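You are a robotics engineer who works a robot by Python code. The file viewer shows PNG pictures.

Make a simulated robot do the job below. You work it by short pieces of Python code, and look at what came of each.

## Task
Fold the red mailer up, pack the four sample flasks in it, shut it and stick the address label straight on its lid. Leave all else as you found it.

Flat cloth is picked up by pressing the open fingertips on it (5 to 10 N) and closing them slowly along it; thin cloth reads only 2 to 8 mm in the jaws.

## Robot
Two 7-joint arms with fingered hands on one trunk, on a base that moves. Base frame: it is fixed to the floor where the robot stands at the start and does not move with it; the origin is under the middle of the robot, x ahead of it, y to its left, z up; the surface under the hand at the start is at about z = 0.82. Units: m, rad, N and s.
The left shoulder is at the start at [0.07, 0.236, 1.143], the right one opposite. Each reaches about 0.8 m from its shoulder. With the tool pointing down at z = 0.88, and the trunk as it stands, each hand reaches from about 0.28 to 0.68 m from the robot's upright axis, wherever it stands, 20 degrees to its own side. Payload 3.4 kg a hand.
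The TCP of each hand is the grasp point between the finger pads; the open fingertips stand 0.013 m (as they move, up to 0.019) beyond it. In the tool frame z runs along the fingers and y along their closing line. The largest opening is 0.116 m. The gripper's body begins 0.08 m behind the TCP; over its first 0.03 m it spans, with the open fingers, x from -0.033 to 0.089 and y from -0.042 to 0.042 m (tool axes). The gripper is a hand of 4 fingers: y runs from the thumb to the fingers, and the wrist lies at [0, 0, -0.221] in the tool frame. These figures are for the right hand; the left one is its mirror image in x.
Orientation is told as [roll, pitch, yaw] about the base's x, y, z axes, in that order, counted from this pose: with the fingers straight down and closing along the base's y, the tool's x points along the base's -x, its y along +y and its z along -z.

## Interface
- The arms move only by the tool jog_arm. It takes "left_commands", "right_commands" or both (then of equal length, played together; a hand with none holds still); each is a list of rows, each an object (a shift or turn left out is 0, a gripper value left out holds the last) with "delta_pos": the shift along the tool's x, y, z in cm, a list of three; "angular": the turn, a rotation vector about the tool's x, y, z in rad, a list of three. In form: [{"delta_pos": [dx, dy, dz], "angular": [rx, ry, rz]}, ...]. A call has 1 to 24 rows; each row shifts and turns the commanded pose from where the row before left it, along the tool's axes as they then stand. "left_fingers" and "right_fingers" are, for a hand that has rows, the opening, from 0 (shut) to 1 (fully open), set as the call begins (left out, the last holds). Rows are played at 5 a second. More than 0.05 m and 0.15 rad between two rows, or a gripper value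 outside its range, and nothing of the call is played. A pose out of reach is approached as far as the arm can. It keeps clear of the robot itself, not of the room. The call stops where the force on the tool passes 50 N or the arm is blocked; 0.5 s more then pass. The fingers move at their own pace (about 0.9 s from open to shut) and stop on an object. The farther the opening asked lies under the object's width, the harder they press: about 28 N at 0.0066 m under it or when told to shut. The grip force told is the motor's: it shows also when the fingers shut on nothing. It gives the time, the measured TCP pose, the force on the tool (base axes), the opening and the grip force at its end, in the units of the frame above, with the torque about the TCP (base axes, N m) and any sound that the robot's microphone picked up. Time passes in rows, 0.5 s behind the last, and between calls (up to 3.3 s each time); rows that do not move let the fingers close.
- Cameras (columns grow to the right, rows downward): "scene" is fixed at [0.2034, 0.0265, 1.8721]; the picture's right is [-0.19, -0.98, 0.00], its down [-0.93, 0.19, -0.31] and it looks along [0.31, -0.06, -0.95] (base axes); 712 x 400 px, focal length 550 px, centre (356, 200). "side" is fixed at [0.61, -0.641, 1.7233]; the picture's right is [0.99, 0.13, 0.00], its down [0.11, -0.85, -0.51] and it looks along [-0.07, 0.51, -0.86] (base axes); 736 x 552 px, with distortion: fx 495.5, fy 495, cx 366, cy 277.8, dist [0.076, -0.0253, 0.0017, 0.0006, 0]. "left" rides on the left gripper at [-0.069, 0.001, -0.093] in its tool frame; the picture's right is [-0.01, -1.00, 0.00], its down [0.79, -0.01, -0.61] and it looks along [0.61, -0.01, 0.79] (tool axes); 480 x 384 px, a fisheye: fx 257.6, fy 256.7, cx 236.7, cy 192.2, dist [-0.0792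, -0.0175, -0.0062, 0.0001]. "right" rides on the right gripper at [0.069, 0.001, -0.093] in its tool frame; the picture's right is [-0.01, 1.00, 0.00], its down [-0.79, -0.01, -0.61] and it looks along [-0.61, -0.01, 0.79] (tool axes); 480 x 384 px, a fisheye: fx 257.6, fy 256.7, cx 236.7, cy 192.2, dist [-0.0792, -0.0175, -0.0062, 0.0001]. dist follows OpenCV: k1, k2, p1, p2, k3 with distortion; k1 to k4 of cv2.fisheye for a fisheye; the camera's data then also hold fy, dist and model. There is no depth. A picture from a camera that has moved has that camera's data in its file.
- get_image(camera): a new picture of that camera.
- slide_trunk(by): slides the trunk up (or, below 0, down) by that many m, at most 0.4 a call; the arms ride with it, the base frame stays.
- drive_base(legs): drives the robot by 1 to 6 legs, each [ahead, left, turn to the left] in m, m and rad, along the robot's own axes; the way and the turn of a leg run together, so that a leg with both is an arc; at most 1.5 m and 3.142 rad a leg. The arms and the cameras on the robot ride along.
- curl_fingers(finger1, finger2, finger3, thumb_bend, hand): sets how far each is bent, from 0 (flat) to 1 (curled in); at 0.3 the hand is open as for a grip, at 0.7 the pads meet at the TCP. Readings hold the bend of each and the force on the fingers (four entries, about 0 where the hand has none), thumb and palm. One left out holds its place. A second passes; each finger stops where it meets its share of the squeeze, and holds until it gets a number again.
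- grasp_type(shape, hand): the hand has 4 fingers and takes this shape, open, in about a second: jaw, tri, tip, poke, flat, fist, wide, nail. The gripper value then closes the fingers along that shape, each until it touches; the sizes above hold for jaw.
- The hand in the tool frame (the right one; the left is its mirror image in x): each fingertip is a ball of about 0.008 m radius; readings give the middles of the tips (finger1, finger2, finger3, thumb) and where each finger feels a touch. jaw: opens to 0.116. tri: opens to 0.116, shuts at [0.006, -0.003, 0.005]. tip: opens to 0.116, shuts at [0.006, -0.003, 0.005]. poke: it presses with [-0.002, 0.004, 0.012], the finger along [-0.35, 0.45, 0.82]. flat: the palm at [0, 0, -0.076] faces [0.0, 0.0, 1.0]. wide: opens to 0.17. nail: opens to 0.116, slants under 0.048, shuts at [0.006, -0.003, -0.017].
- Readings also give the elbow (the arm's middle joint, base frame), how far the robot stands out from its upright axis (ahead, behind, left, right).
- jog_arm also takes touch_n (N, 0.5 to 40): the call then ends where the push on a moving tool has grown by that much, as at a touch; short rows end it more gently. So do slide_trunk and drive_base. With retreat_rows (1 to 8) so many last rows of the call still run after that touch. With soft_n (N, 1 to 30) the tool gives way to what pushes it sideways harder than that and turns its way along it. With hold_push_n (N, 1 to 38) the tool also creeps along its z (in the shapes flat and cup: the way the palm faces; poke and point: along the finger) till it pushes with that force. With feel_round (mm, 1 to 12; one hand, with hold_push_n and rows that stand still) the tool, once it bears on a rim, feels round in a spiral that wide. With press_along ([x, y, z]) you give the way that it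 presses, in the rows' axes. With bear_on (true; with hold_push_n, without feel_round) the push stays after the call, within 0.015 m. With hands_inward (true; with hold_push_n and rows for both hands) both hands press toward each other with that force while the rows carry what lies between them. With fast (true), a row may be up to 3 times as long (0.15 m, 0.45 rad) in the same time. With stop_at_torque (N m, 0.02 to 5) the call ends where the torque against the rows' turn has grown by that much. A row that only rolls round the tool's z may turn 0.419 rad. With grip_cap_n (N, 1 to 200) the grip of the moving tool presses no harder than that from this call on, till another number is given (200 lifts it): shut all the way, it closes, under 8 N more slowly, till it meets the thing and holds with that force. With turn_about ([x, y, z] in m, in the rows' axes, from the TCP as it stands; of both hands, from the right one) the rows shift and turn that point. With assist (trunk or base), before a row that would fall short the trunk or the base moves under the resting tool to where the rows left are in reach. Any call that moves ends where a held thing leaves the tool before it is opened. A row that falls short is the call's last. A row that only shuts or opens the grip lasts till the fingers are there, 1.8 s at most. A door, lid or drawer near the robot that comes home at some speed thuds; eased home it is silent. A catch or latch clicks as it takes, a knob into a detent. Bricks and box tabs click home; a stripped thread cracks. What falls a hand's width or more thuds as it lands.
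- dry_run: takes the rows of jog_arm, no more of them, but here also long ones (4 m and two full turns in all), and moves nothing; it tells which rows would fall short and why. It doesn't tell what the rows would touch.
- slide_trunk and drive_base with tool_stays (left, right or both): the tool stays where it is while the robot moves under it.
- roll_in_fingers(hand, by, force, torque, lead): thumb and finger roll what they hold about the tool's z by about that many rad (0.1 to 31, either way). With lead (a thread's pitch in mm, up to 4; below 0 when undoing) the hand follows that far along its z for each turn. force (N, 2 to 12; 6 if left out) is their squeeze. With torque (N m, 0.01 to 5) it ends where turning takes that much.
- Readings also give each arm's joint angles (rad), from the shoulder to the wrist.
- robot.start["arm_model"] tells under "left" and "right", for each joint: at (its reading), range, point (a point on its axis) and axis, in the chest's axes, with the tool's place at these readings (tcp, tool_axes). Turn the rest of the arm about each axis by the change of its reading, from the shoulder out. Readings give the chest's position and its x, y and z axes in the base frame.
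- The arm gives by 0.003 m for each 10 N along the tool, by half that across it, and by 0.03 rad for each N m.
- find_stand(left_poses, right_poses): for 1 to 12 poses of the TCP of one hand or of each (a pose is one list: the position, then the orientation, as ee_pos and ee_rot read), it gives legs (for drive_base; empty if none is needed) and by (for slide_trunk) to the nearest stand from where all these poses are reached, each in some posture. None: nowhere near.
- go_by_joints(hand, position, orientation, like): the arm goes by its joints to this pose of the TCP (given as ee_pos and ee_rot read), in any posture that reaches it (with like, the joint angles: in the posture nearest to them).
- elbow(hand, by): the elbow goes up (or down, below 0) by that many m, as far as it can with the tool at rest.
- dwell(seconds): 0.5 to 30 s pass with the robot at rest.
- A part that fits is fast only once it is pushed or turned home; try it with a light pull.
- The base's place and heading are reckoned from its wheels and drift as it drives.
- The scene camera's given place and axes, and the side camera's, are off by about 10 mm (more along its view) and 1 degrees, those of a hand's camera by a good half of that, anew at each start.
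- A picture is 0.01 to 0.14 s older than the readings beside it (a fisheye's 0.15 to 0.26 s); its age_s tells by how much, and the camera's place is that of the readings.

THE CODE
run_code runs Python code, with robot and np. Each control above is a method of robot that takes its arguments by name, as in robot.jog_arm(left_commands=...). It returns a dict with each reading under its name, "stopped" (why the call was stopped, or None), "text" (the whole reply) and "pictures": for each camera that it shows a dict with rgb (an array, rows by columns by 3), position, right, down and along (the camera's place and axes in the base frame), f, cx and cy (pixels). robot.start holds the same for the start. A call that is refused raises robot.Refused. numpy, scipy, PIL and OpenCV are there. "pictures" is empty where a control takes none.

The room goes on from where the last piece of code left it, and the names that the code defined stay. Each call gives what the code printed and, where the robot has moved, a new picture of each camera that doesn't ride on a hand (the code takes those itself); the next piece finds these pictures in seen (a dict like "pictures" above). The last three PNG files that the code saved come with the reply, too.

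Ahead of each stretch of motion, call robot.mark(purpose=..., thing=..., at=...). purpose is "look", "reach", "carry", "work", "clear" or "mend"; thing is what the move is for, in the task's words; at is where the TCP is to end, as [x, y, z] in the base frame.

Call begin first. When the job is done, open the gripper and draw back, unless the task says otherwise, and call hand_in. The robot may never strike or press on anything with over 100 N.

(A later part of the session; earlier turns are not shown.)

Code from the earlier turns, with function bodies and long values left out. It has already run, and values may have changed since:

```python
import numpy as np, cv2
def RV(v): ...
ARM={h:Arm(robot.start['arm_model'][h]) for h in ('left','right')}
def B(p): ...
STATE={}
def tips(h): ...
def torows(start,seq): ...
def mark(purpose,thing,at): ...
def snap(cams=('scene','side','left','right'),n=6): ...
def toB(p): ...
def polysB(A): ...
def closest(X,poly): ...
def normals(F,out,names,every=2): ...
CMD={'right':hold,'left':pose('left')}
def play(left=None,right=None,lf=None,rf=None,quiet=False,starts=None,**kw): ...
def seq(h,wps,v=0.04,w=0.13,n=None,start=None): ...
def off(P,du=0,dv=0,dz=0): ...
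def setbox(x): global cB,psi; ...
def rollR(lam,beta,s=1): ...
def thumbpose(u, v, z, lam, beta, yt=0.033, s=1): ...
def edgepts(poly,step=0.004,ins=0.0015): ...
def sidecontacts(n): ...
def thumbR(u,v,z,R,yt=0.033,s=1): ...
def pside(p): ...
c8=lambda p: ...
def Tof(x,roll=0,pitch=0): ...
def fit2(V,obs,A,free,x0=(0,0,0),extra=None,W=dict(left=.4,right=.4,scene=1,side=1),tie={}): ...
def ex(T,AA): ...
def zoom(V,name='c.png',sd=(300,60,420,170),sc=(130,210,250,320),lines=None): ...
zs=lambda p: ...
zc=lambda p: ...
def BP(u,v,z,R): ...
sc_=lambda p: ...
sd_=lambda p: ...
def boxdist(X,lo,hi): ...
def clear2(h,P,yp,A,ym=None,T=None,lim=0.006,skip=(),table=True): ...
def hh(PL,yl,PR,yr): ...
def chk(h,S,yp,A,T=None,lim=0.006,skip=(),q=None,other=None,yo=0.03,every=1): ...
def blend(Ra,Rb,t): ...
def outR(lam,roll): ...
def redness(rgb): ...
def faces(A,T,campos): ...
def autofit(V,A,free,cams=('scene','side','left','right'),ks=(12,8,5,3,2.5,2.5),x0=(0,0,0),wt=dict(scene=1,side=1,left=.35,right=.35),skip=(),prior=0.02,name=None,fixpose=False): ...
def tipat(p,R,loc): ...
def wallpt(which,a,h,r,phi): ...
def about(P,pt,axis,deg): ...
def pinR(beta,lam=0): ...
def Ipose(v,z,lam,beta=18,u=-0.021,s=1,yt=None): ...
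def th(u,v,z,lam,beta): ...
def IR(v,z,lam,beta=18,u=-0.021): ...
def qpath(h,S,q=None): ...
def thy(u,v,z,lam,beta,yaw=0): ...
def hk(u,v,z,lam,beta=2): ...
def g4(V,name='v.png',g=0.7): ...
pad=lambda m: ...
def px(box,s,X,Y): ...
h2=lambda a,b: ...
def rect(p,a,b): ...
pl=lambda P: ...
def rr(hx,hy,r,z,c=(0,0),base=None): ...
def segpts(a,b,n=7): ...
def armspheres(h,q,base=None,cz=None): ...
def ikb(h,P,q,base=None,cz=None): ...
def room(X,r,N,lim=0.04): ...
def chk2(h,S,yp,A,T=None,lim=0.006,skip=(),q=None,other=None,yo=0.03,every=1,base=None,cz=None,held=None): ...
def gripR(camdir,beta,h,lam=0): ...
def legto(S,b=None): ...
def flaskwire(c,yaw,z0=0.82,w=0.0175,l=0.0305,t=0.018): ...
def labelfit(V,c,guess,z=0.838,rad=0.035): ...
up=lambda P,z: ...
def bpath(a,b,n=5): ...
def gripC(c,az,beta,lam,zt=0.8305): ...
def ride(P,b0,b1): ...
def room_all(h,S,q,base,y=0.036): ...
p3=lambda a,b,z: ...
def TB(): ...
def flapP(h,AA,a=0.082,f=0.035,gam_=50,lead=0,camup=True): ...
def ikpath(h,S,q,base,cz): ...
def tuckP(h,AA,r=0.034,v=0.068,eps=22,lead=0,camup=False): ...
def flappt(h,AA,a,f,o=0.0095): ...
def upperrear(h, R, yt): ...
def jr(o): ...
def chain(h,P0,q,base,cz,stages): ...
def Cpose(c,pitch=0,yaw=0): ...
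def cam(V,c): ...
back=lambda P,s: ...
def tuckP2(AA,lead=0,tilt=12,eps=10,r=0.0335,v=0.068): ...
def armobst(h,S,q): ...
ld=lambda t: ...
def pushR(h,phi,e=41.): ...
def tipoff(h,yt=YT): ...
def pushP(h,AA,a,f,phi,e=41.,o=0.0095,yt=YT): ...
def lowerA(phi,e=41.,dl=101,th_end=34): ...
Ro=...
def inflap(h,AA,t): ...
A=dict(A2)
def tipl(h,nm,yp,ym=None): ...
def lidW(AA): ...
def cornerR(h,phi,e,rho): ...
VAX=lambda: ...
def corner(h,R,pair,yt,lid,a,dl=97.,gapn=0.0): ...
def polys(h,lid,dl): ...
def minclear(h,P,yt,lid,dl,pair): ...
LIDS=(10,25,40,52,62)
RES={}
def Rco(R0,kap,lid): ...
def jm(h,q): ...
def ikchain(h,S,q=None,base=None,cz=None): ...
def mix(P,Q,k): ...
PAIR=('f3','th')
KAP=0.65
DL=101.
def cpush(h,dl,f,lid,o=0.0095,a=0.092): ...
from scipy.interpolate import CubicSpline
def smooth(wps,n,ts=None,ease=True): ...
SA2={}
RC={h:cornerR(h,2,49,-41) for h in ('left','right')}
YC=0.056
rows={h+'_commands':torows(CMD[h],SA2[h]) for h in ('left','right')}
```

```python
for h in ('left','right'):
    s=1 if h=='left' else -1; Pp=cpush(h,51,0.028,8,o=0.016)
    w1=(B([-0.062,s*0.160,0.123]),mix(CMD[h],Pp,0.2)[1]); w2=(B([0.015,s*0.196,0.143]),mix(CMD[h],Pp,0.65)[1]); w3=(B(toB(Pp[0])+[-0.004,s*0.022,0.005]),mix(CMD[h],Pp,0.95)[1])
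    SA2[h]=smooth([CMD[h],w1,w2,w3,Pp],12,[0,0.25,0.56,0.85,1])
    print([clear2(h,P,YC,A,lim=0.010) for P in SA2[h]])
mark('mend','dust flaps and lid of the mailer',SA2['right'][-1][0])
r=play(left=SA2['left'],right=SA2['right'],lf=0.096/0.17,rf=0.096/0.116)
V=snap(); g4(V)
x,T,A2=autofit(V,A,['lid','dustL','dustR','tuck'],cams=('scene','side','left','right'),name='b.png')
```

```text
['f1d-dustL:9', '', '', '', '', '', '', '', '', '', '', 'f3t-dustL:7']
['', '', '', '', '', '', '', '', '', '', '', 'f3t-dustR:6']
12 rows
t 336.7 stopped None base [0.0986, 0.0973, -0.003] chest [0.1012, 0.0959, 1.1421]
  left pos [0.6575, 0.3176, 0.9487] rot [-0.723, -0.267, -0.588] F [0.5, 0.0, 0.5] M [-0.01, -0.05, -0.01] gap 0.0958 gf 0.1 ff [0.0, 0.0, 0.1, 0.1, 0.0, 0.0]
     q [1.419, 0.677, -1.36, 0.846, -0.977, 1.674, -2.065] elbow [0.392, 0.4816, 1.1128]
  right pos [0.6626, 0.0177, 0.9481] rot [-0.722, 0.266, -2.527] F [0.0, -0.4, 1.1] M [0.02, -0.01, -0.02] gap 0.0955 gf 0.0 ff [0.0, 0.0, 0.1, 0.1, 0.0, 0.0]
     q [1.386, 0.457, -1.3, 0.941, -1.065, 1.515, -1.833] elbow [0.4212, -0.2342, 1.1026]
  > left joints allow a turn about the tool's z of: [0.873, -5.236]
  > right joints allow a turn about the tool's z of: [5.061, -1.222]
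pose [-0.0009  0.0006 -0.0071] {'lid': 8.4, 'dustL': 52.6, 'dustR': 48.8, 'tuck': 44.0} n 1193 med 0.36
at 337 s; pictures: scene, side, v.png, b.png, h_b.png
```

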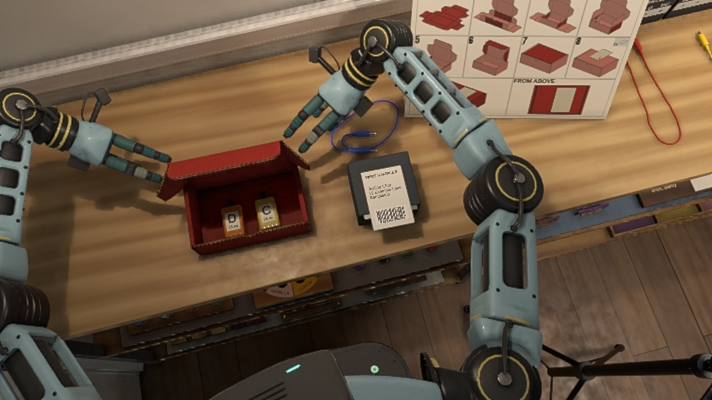

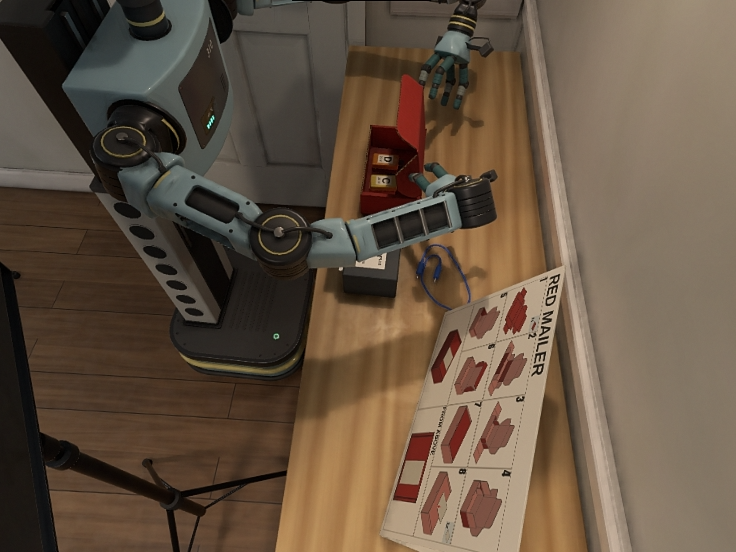

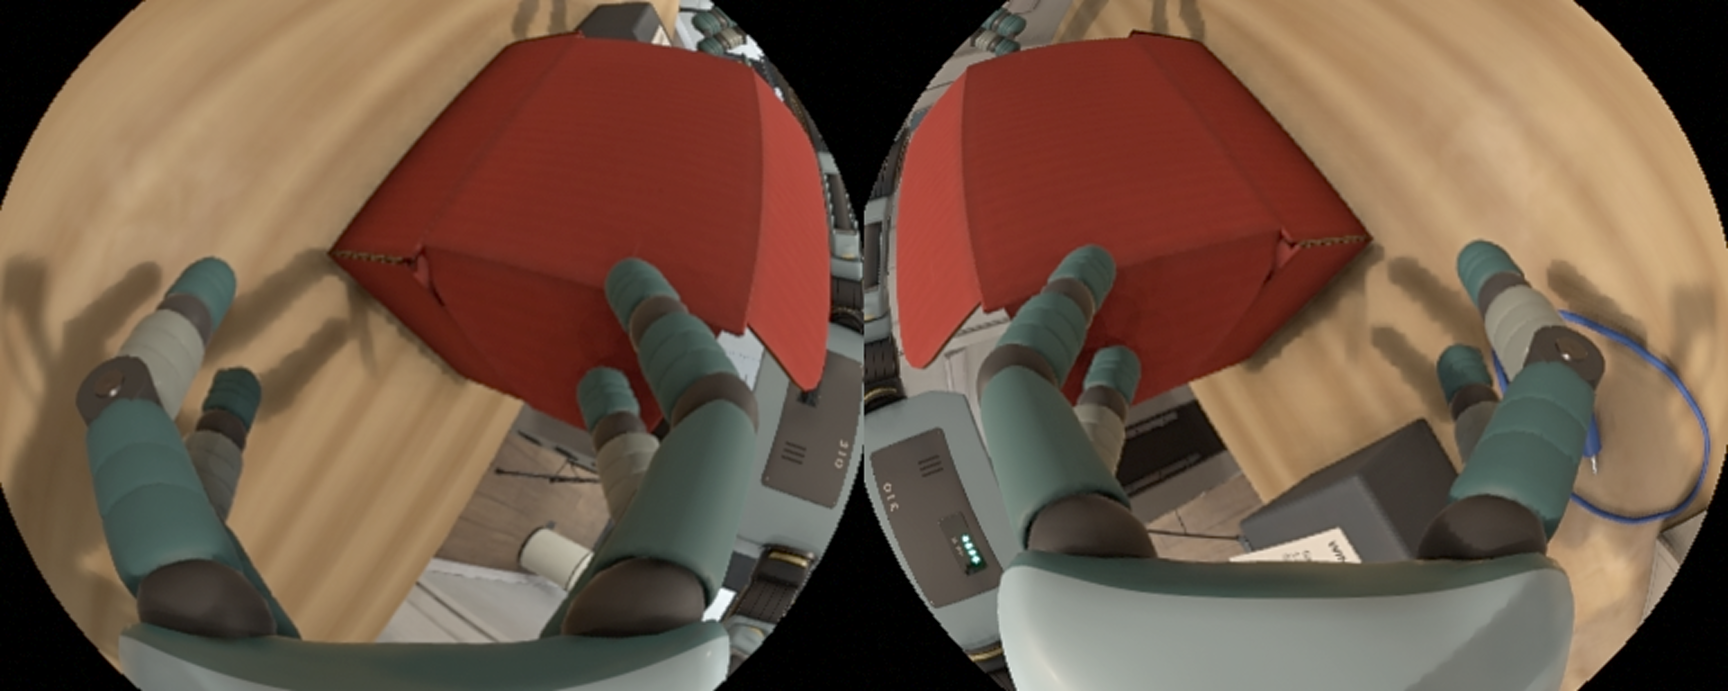

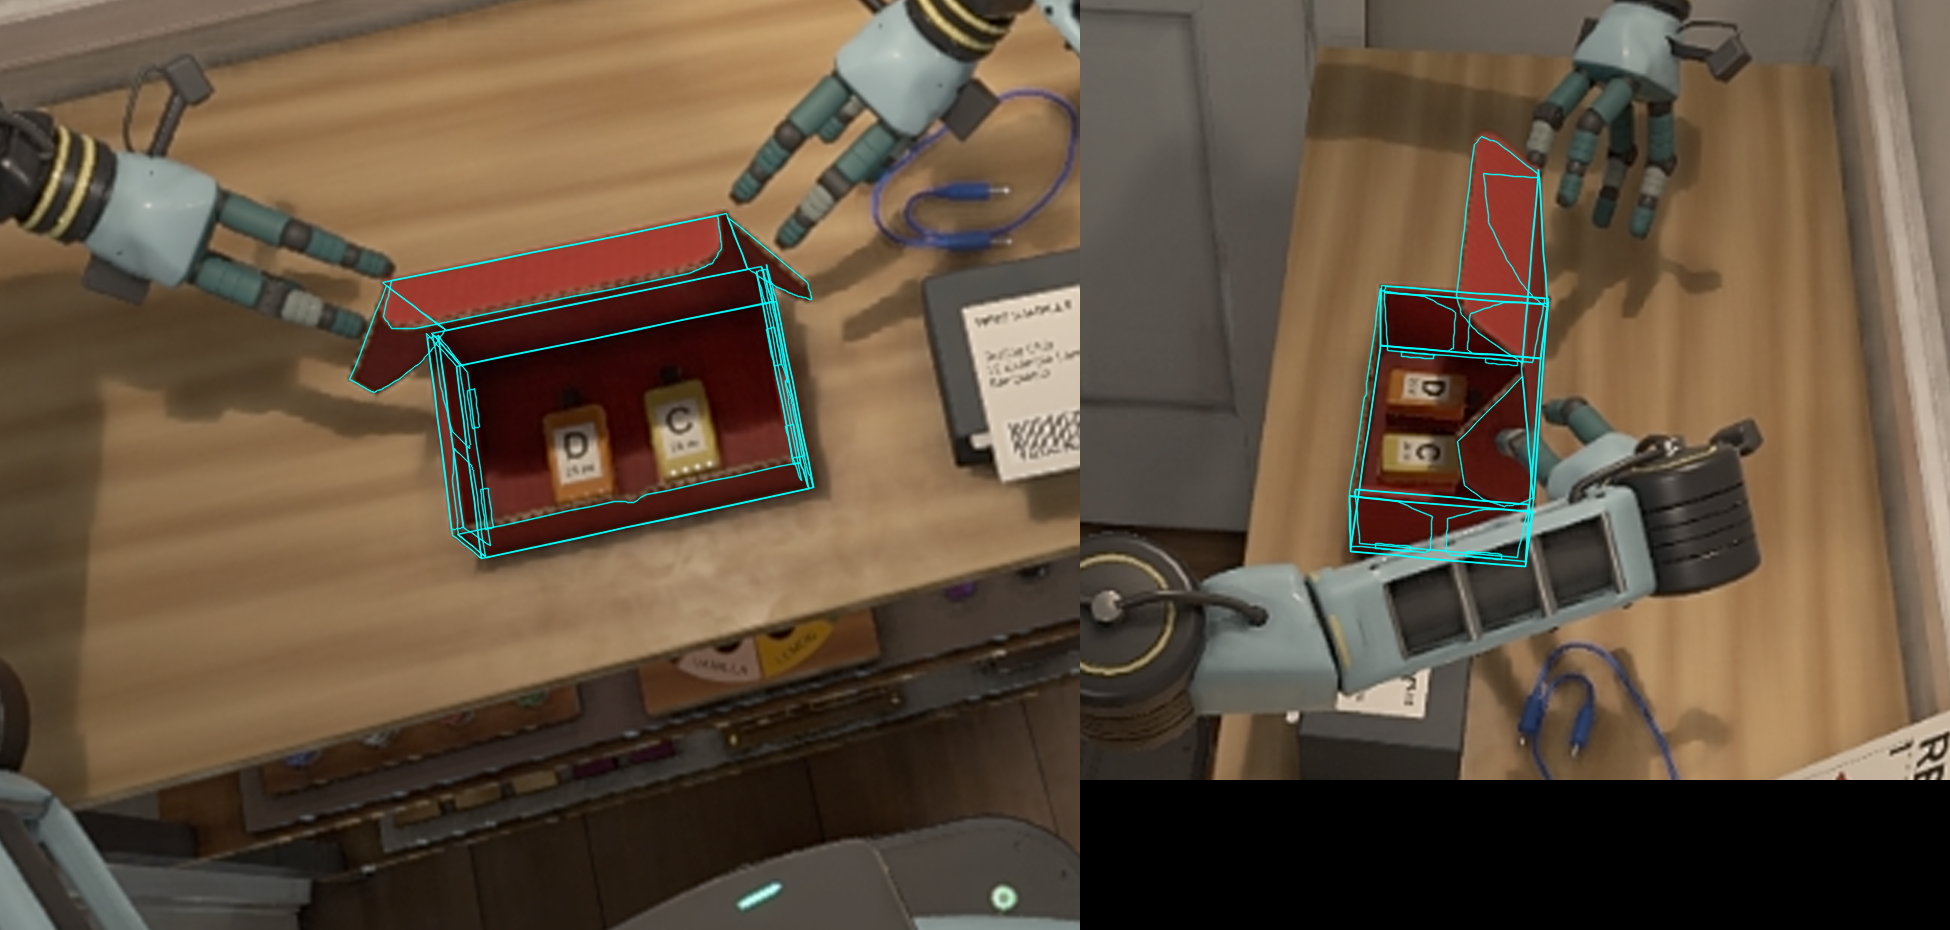

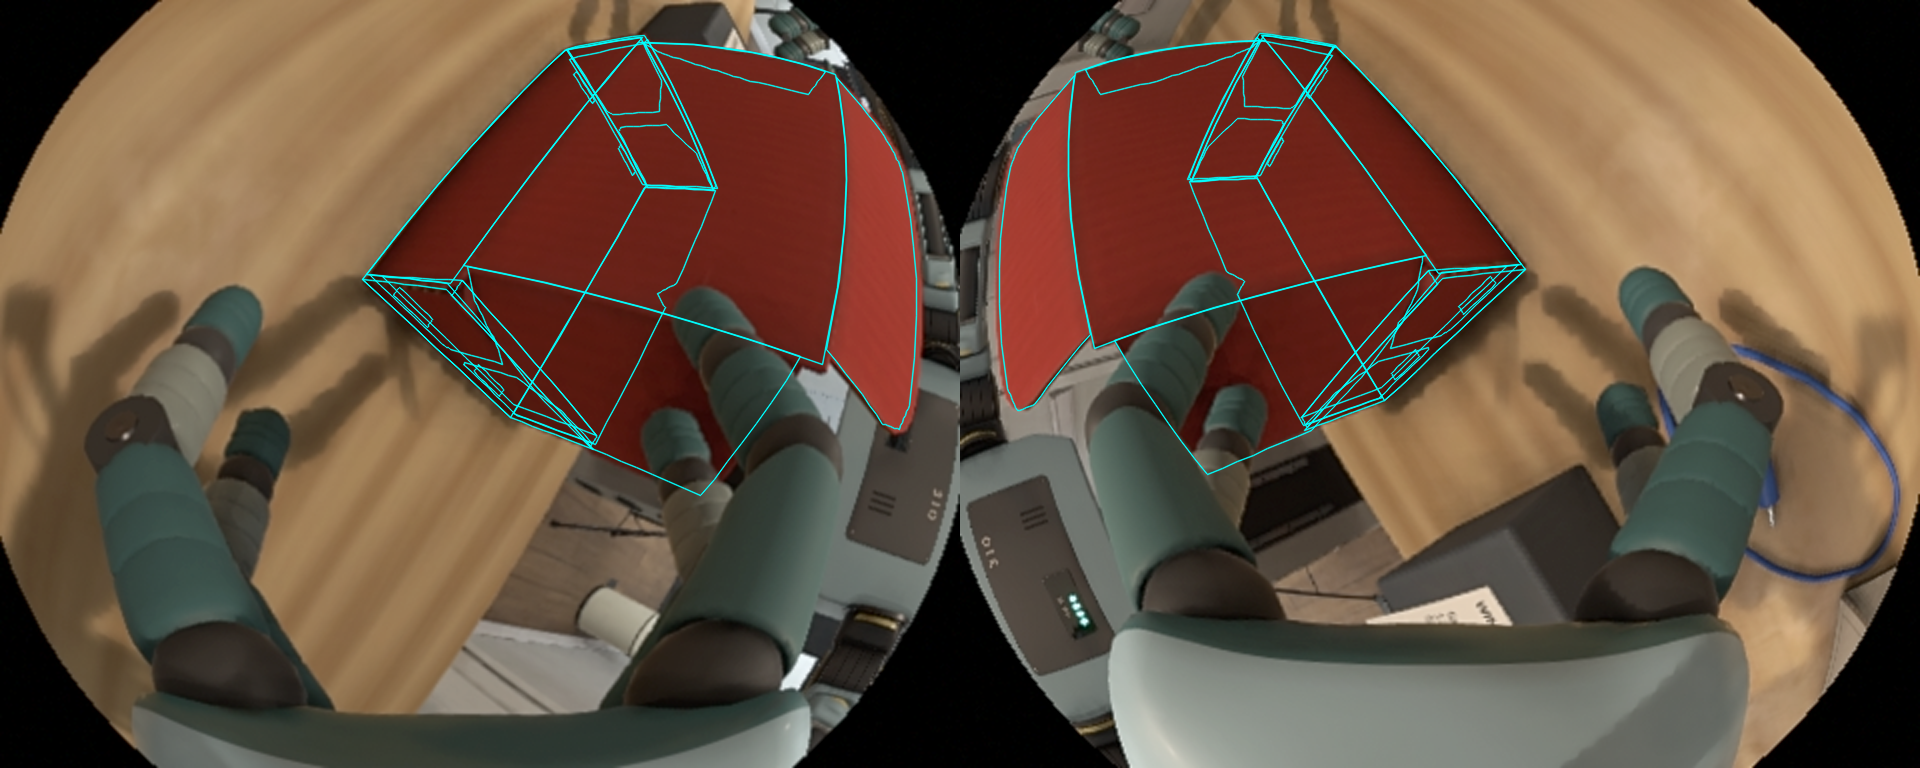

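```python
setbox(x*np.r_[0.7,0.7,0.7,[1]*(len(x)-3)]); A.update(lid=8.2,dustL=51.5,dustR=50.,tuck=45.)
for h in ('left','right'):
    T4=np.array(tips(h)); print(h,(1000*inflap(h,A,T4[2])).round(1),(1000*inflap(h,A,CMD[h][0]+CMD[h][1]@tipl(h,'f3',YC))).round(1),np.array(STATE[h+'_fingertips']).round(4).tolist())
ks=np.array([0.0,0.14,0.32,0.52,0.72,0.89,1.0]); SP={}
for h in ('left','right'):
    fe=corner(h,Rco(RC[h],KAP,8.2),PAIR,YC,8.2,0.092,dl=DL,gapn=0.0005)[1]
    SP[h]=[cpush(h,51+(DL-51)*k,fe+0.007*(1-k),8.2,o=0.0095+(0.0015 if k==0 else 0)) for k in ks]
    print(fe,[clear2(h,P,YC,dict(A,dustL=51+(DL-51)*k,dustR=51+(DL-51)*k),lim=0.005) for P,k in zip(SP[h],ks)])
mark('work','dust flaps of the mailer lid',SP['right'][-1][0])
r=play(left=SP['left'],right=SP['right'])
V=snap(); g4(V)
x,T,A2=autofit(V,dict(A,dustL=100.,dustR=100.),['lid'],cams=('scene','side','left','right'),name='b.png')
```

```text
box [0.5705 0.167  0.823 ] 0.0071
left [93.3 28.8 16.6] [92.  27.5 16.3] [[-0.0186, 0.0563, 0.0049], [0.0188, 0.0567, 0.0056], [0.0188, -0.0558, 0.0047], [-0.0188, -0.0562, 0.0056]]
right [92.1 27.8 17.5] [91.8 27.2 16.7] [[0.0193, 0.0559, 0.0045], [-0.0188, 0.056, 0.0048], [-0.0191, -0.0559, 0.005], [0.0182, -0.0561, 0.0041]]
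0.02003231517565592 ['f3t-dustL:1', 'tht-lid:5 f3t-dustL:-0 tht-dustL:5', 'tht-lid:3 f3t-dustL:0 tht-dustL:3', 'tht-lid:1 f3t-dustL:0 tht-dustL:3', 'thd-lid:5 tht-lid:1 f3t-dustL:0 thd-dustL:5 tht-dustL:5', 'thd-lid:4 tht-lid:0 f3t-dustL:-0', 'thd-lid:5 tht-lid:0 f3t-dustL:-0']
0.019843249252234876 ['f3t-dustR:2', 'tht-lid:5 f3t-dustR:-0 tht-dustR:5', 'tht-lid:3 f3t-dustR:-0 tht-dustR:3', 'tht-lid:1 f3t-dustR:0 tht-dustR:3', 'thd-lid:5 tht-lid:1 f3t-dustR:0 thd-dustR:5 tht-dustR:5', 'thd-lid:4 tht-lid:0 f3t-dustR:-0', 'thd-lid:5 tht-lid:1 f3t-dustR:-0']
7 rows
t 338.7 stopped None base [0.0986, 0.0973, -0.003] chest [0.1003, 0.0958, 1.1438]
  left pos [0.6477, 0.2939, 0.9464] rot [-0.724, -0.266, -0.591] F [0.6, 4.0, -0.1] M [-0.11, 0.01, -0.22] gap 0.0954 gf 0.1 ff [0.1, 0.1, 3.8, 0.0, 0.0, 0.1]
     q [1.396, 0.714, -1.354, 0.993, -0.977, 1.606, -1.984] elbow [0.3882, 0.4875, 1.109]
  right pos [0.6495, 0.042, 0.946] rot [-0.722, 0.267, -2.521] F [-0.6, -3.8, -0.4] M [0.07, -0.04, 0.19] gap 0.095 gf 0.0 ff [0.0, 0.1, 3.7, 0.0, 0.0, 0.1]
     q [1.384, 0.463, -1.339, 1.03, -1.045, 1.449, -1.78] elbow [0.4219, -0.2369, 1.1035]
  > left_touch: [-, -, [0.0137, -0.0606, 0.0117], -]
  > right_touch: [-, -, [-0.014, -0.0612, 0.0115], -]
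  > left joints allow a turn about the tool's z of: [1.047, -5.236]
  > right joints allow a turn about the tool's z of: [5.236, -1.222]
pose [0.0001 0.0004 0.0031] {'lid': 11.0} n 1206 med 0.43
at 339 s; pictures: scene, side, v.png, b.png, h_b.png
```

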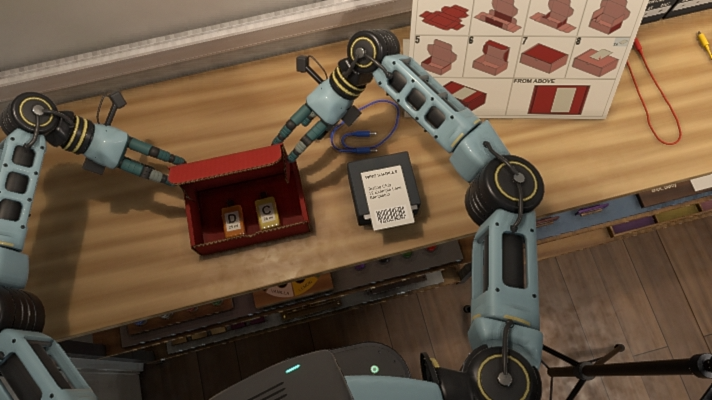

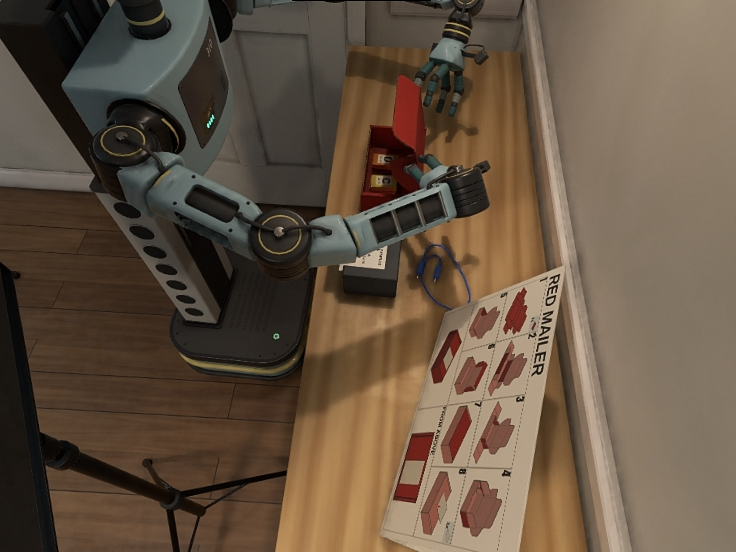

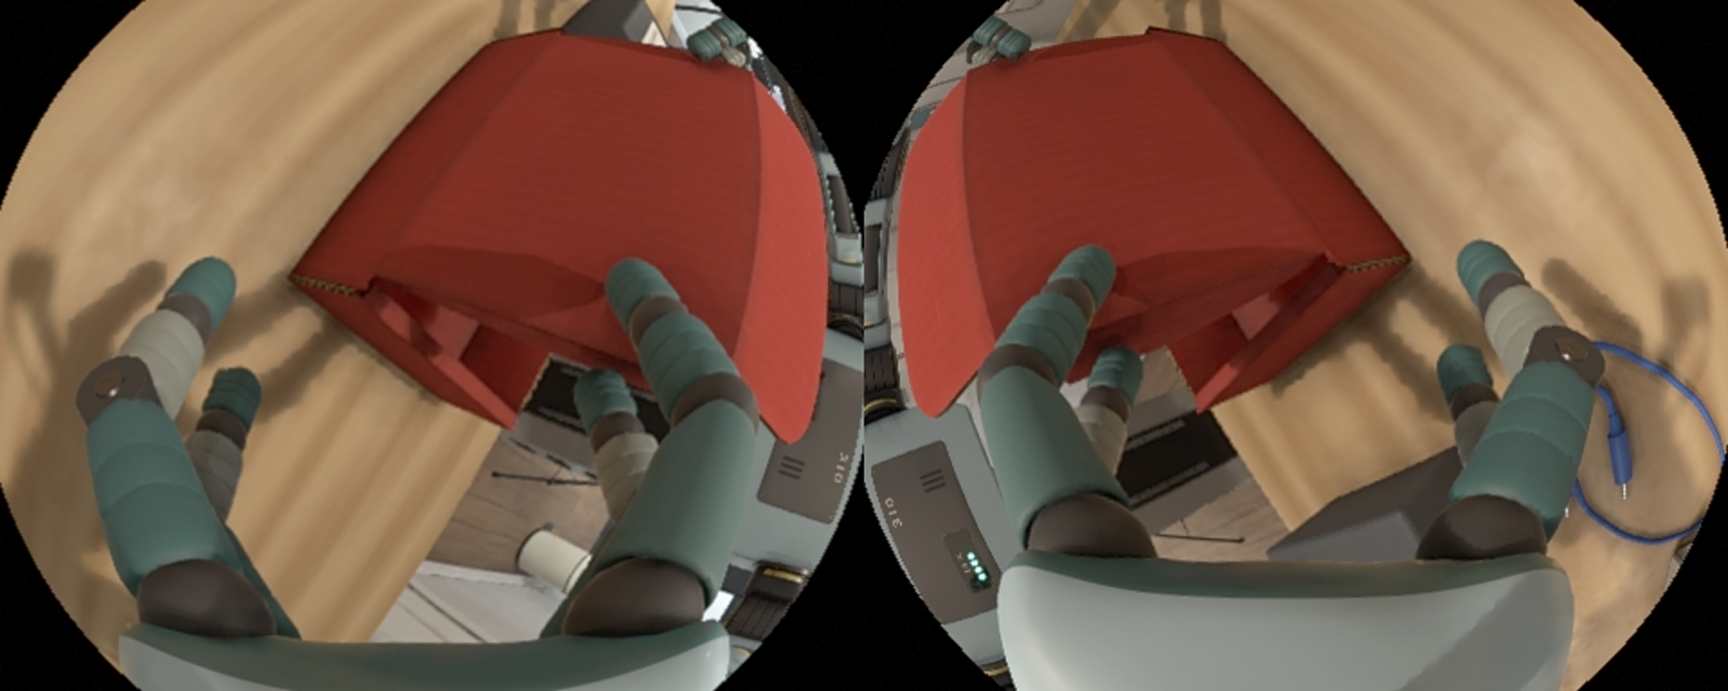

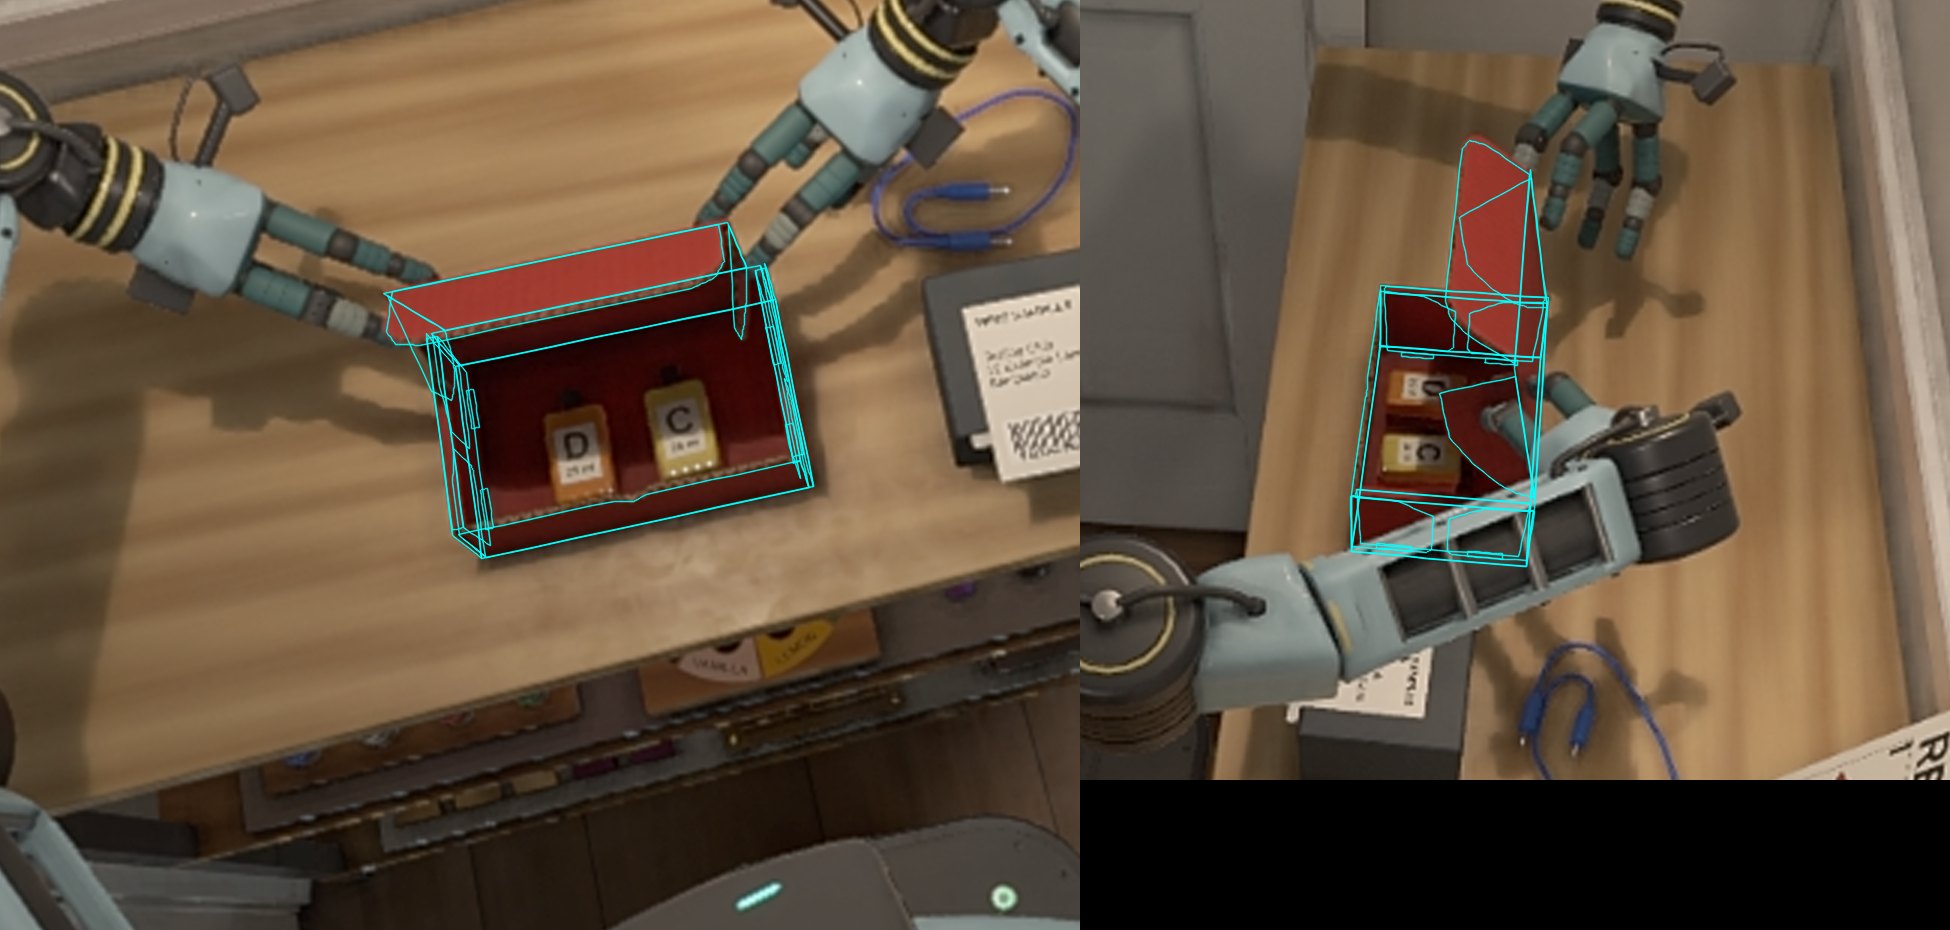

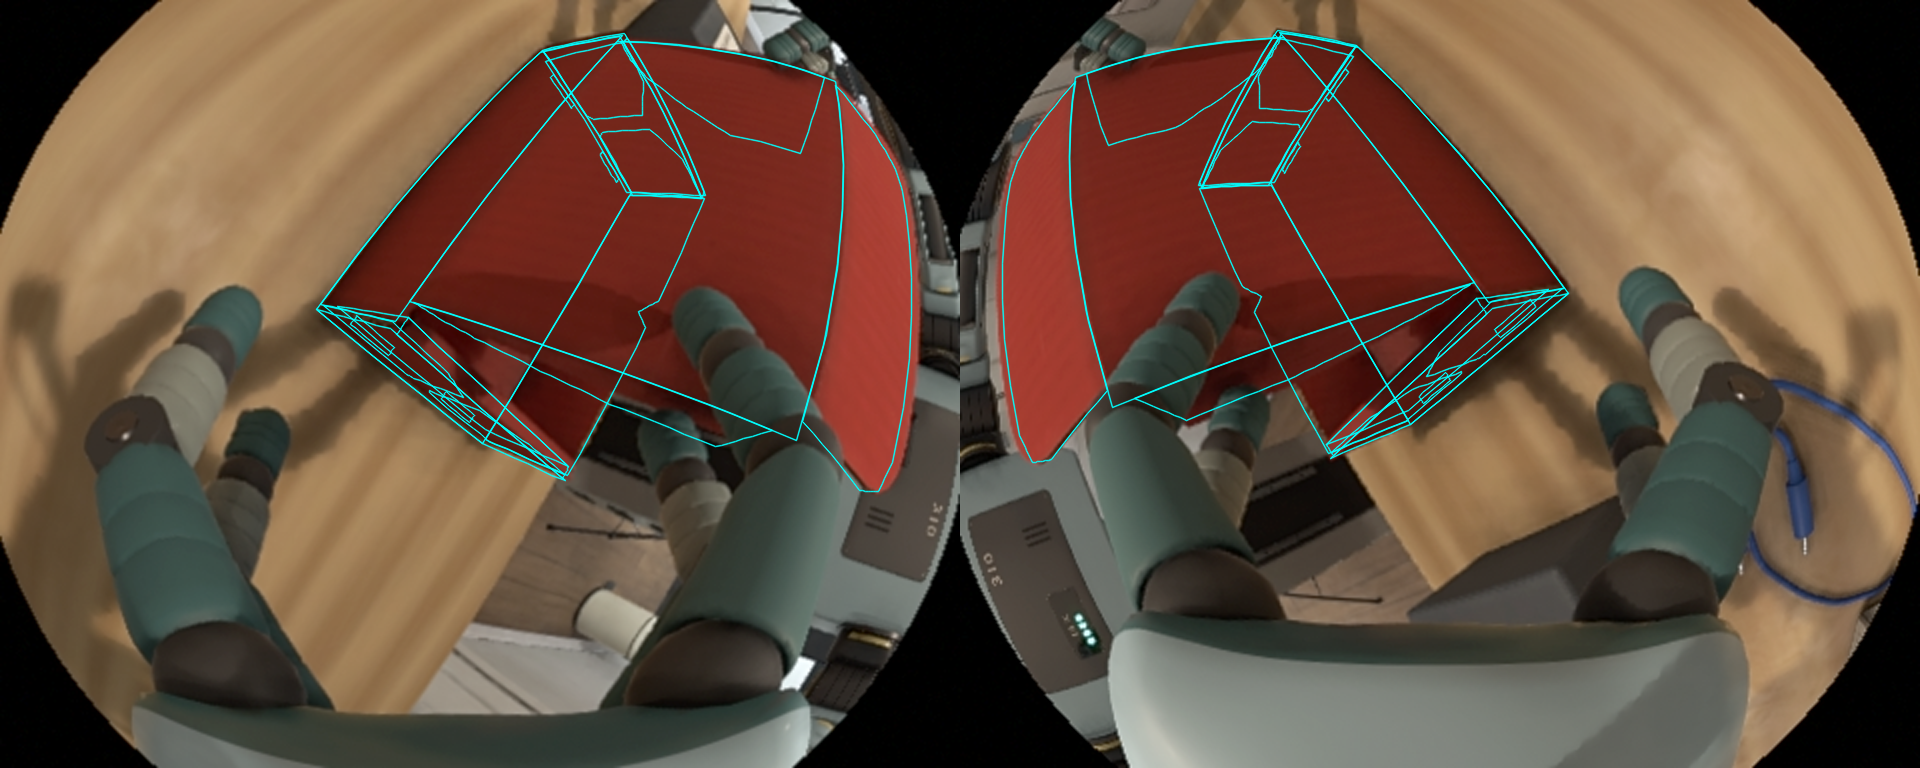

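```python
ls=[12,17,22.5,28,33.5,39,44,49,54,58.5,61]
def cl(h,l,dv=0.0):
    P=corner(h,Rco(RC[h],KAP,l),PAIR,YC,l,0.092,dl=DL)[0]; return (P[0]+VAX()*dv,P[1])
SL={h:[cl(h,l,0.0005 if h=='left' else 0.001) for l in ls] for h in ('left','right')}
mark('work','lid of the mailer',SL['right'][-1][0])
r=play(left=SL['left'][:7],right=SL['right'][:7],touch_n=9)
V=snap(); g4(V)
x,T,A2=autofit(V,dict(A,dustL=100.,dustR=100.,lid=44.),['lid'],cams=('scene','side','left','right'),name='b.png')
```

```text
7 rows
t 341.1 stopped None base [0.0986, 0.0973, -0.003] chest [0.0997, 0.0952, 1.1435]
  left pos [0.6088, 0.2932, 0.9312] rot [-0.456, -0.588, -0.704] F [-0.4, 2.4, 2.1] M [-0.08, 0.1, -0.1] gap 0.0961 gf 0.1 ff [0.0, 0.1, 2.4, 0.1, 1.9, 0.0]
     q [1.248, 1.108, -1.3, 1.648, -1.1, 1.141, -2.04] elbow [0.3049, 0.5667, 1.1055]
  right pos [0.6113, 0.0439, 0.9292] rot [-0.452, 0.589, -2.411] F [-0.2, -1.7, 1.5] M [0.09, 0.08, 0.13] gap 0.0975 gf 0.1 ff [0.0, 0.1, 2.4, 0.0, 1.5, 0.0]
     q [1.293, 0.796, -1.356, 1.682, -1.314, 1.014, -1.702] elbow [0.3726, -0.3174, 1.0909]
  > left_touch: [-, -, [0.0138, -0.0624, 0.0117], [-0.014, -0.0633, 0.0122]]
  > right_touch: [-, -, [-0.0142, -0.0628, 0.0123], [0.0143, -0.0631, 0.0121]]
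  > left joints allow a turn about the tool's z of: [0.873, -5.411]
  > right joints allow a turn about the tool's z of: [5.411, -1.222]
pose [-0.0084  0.0011 -0.019 ] {'lid': 41.8} n 1066 med 0.52
at 341 s; pictures: scene, side, v.png, b.png, h_b.png
```

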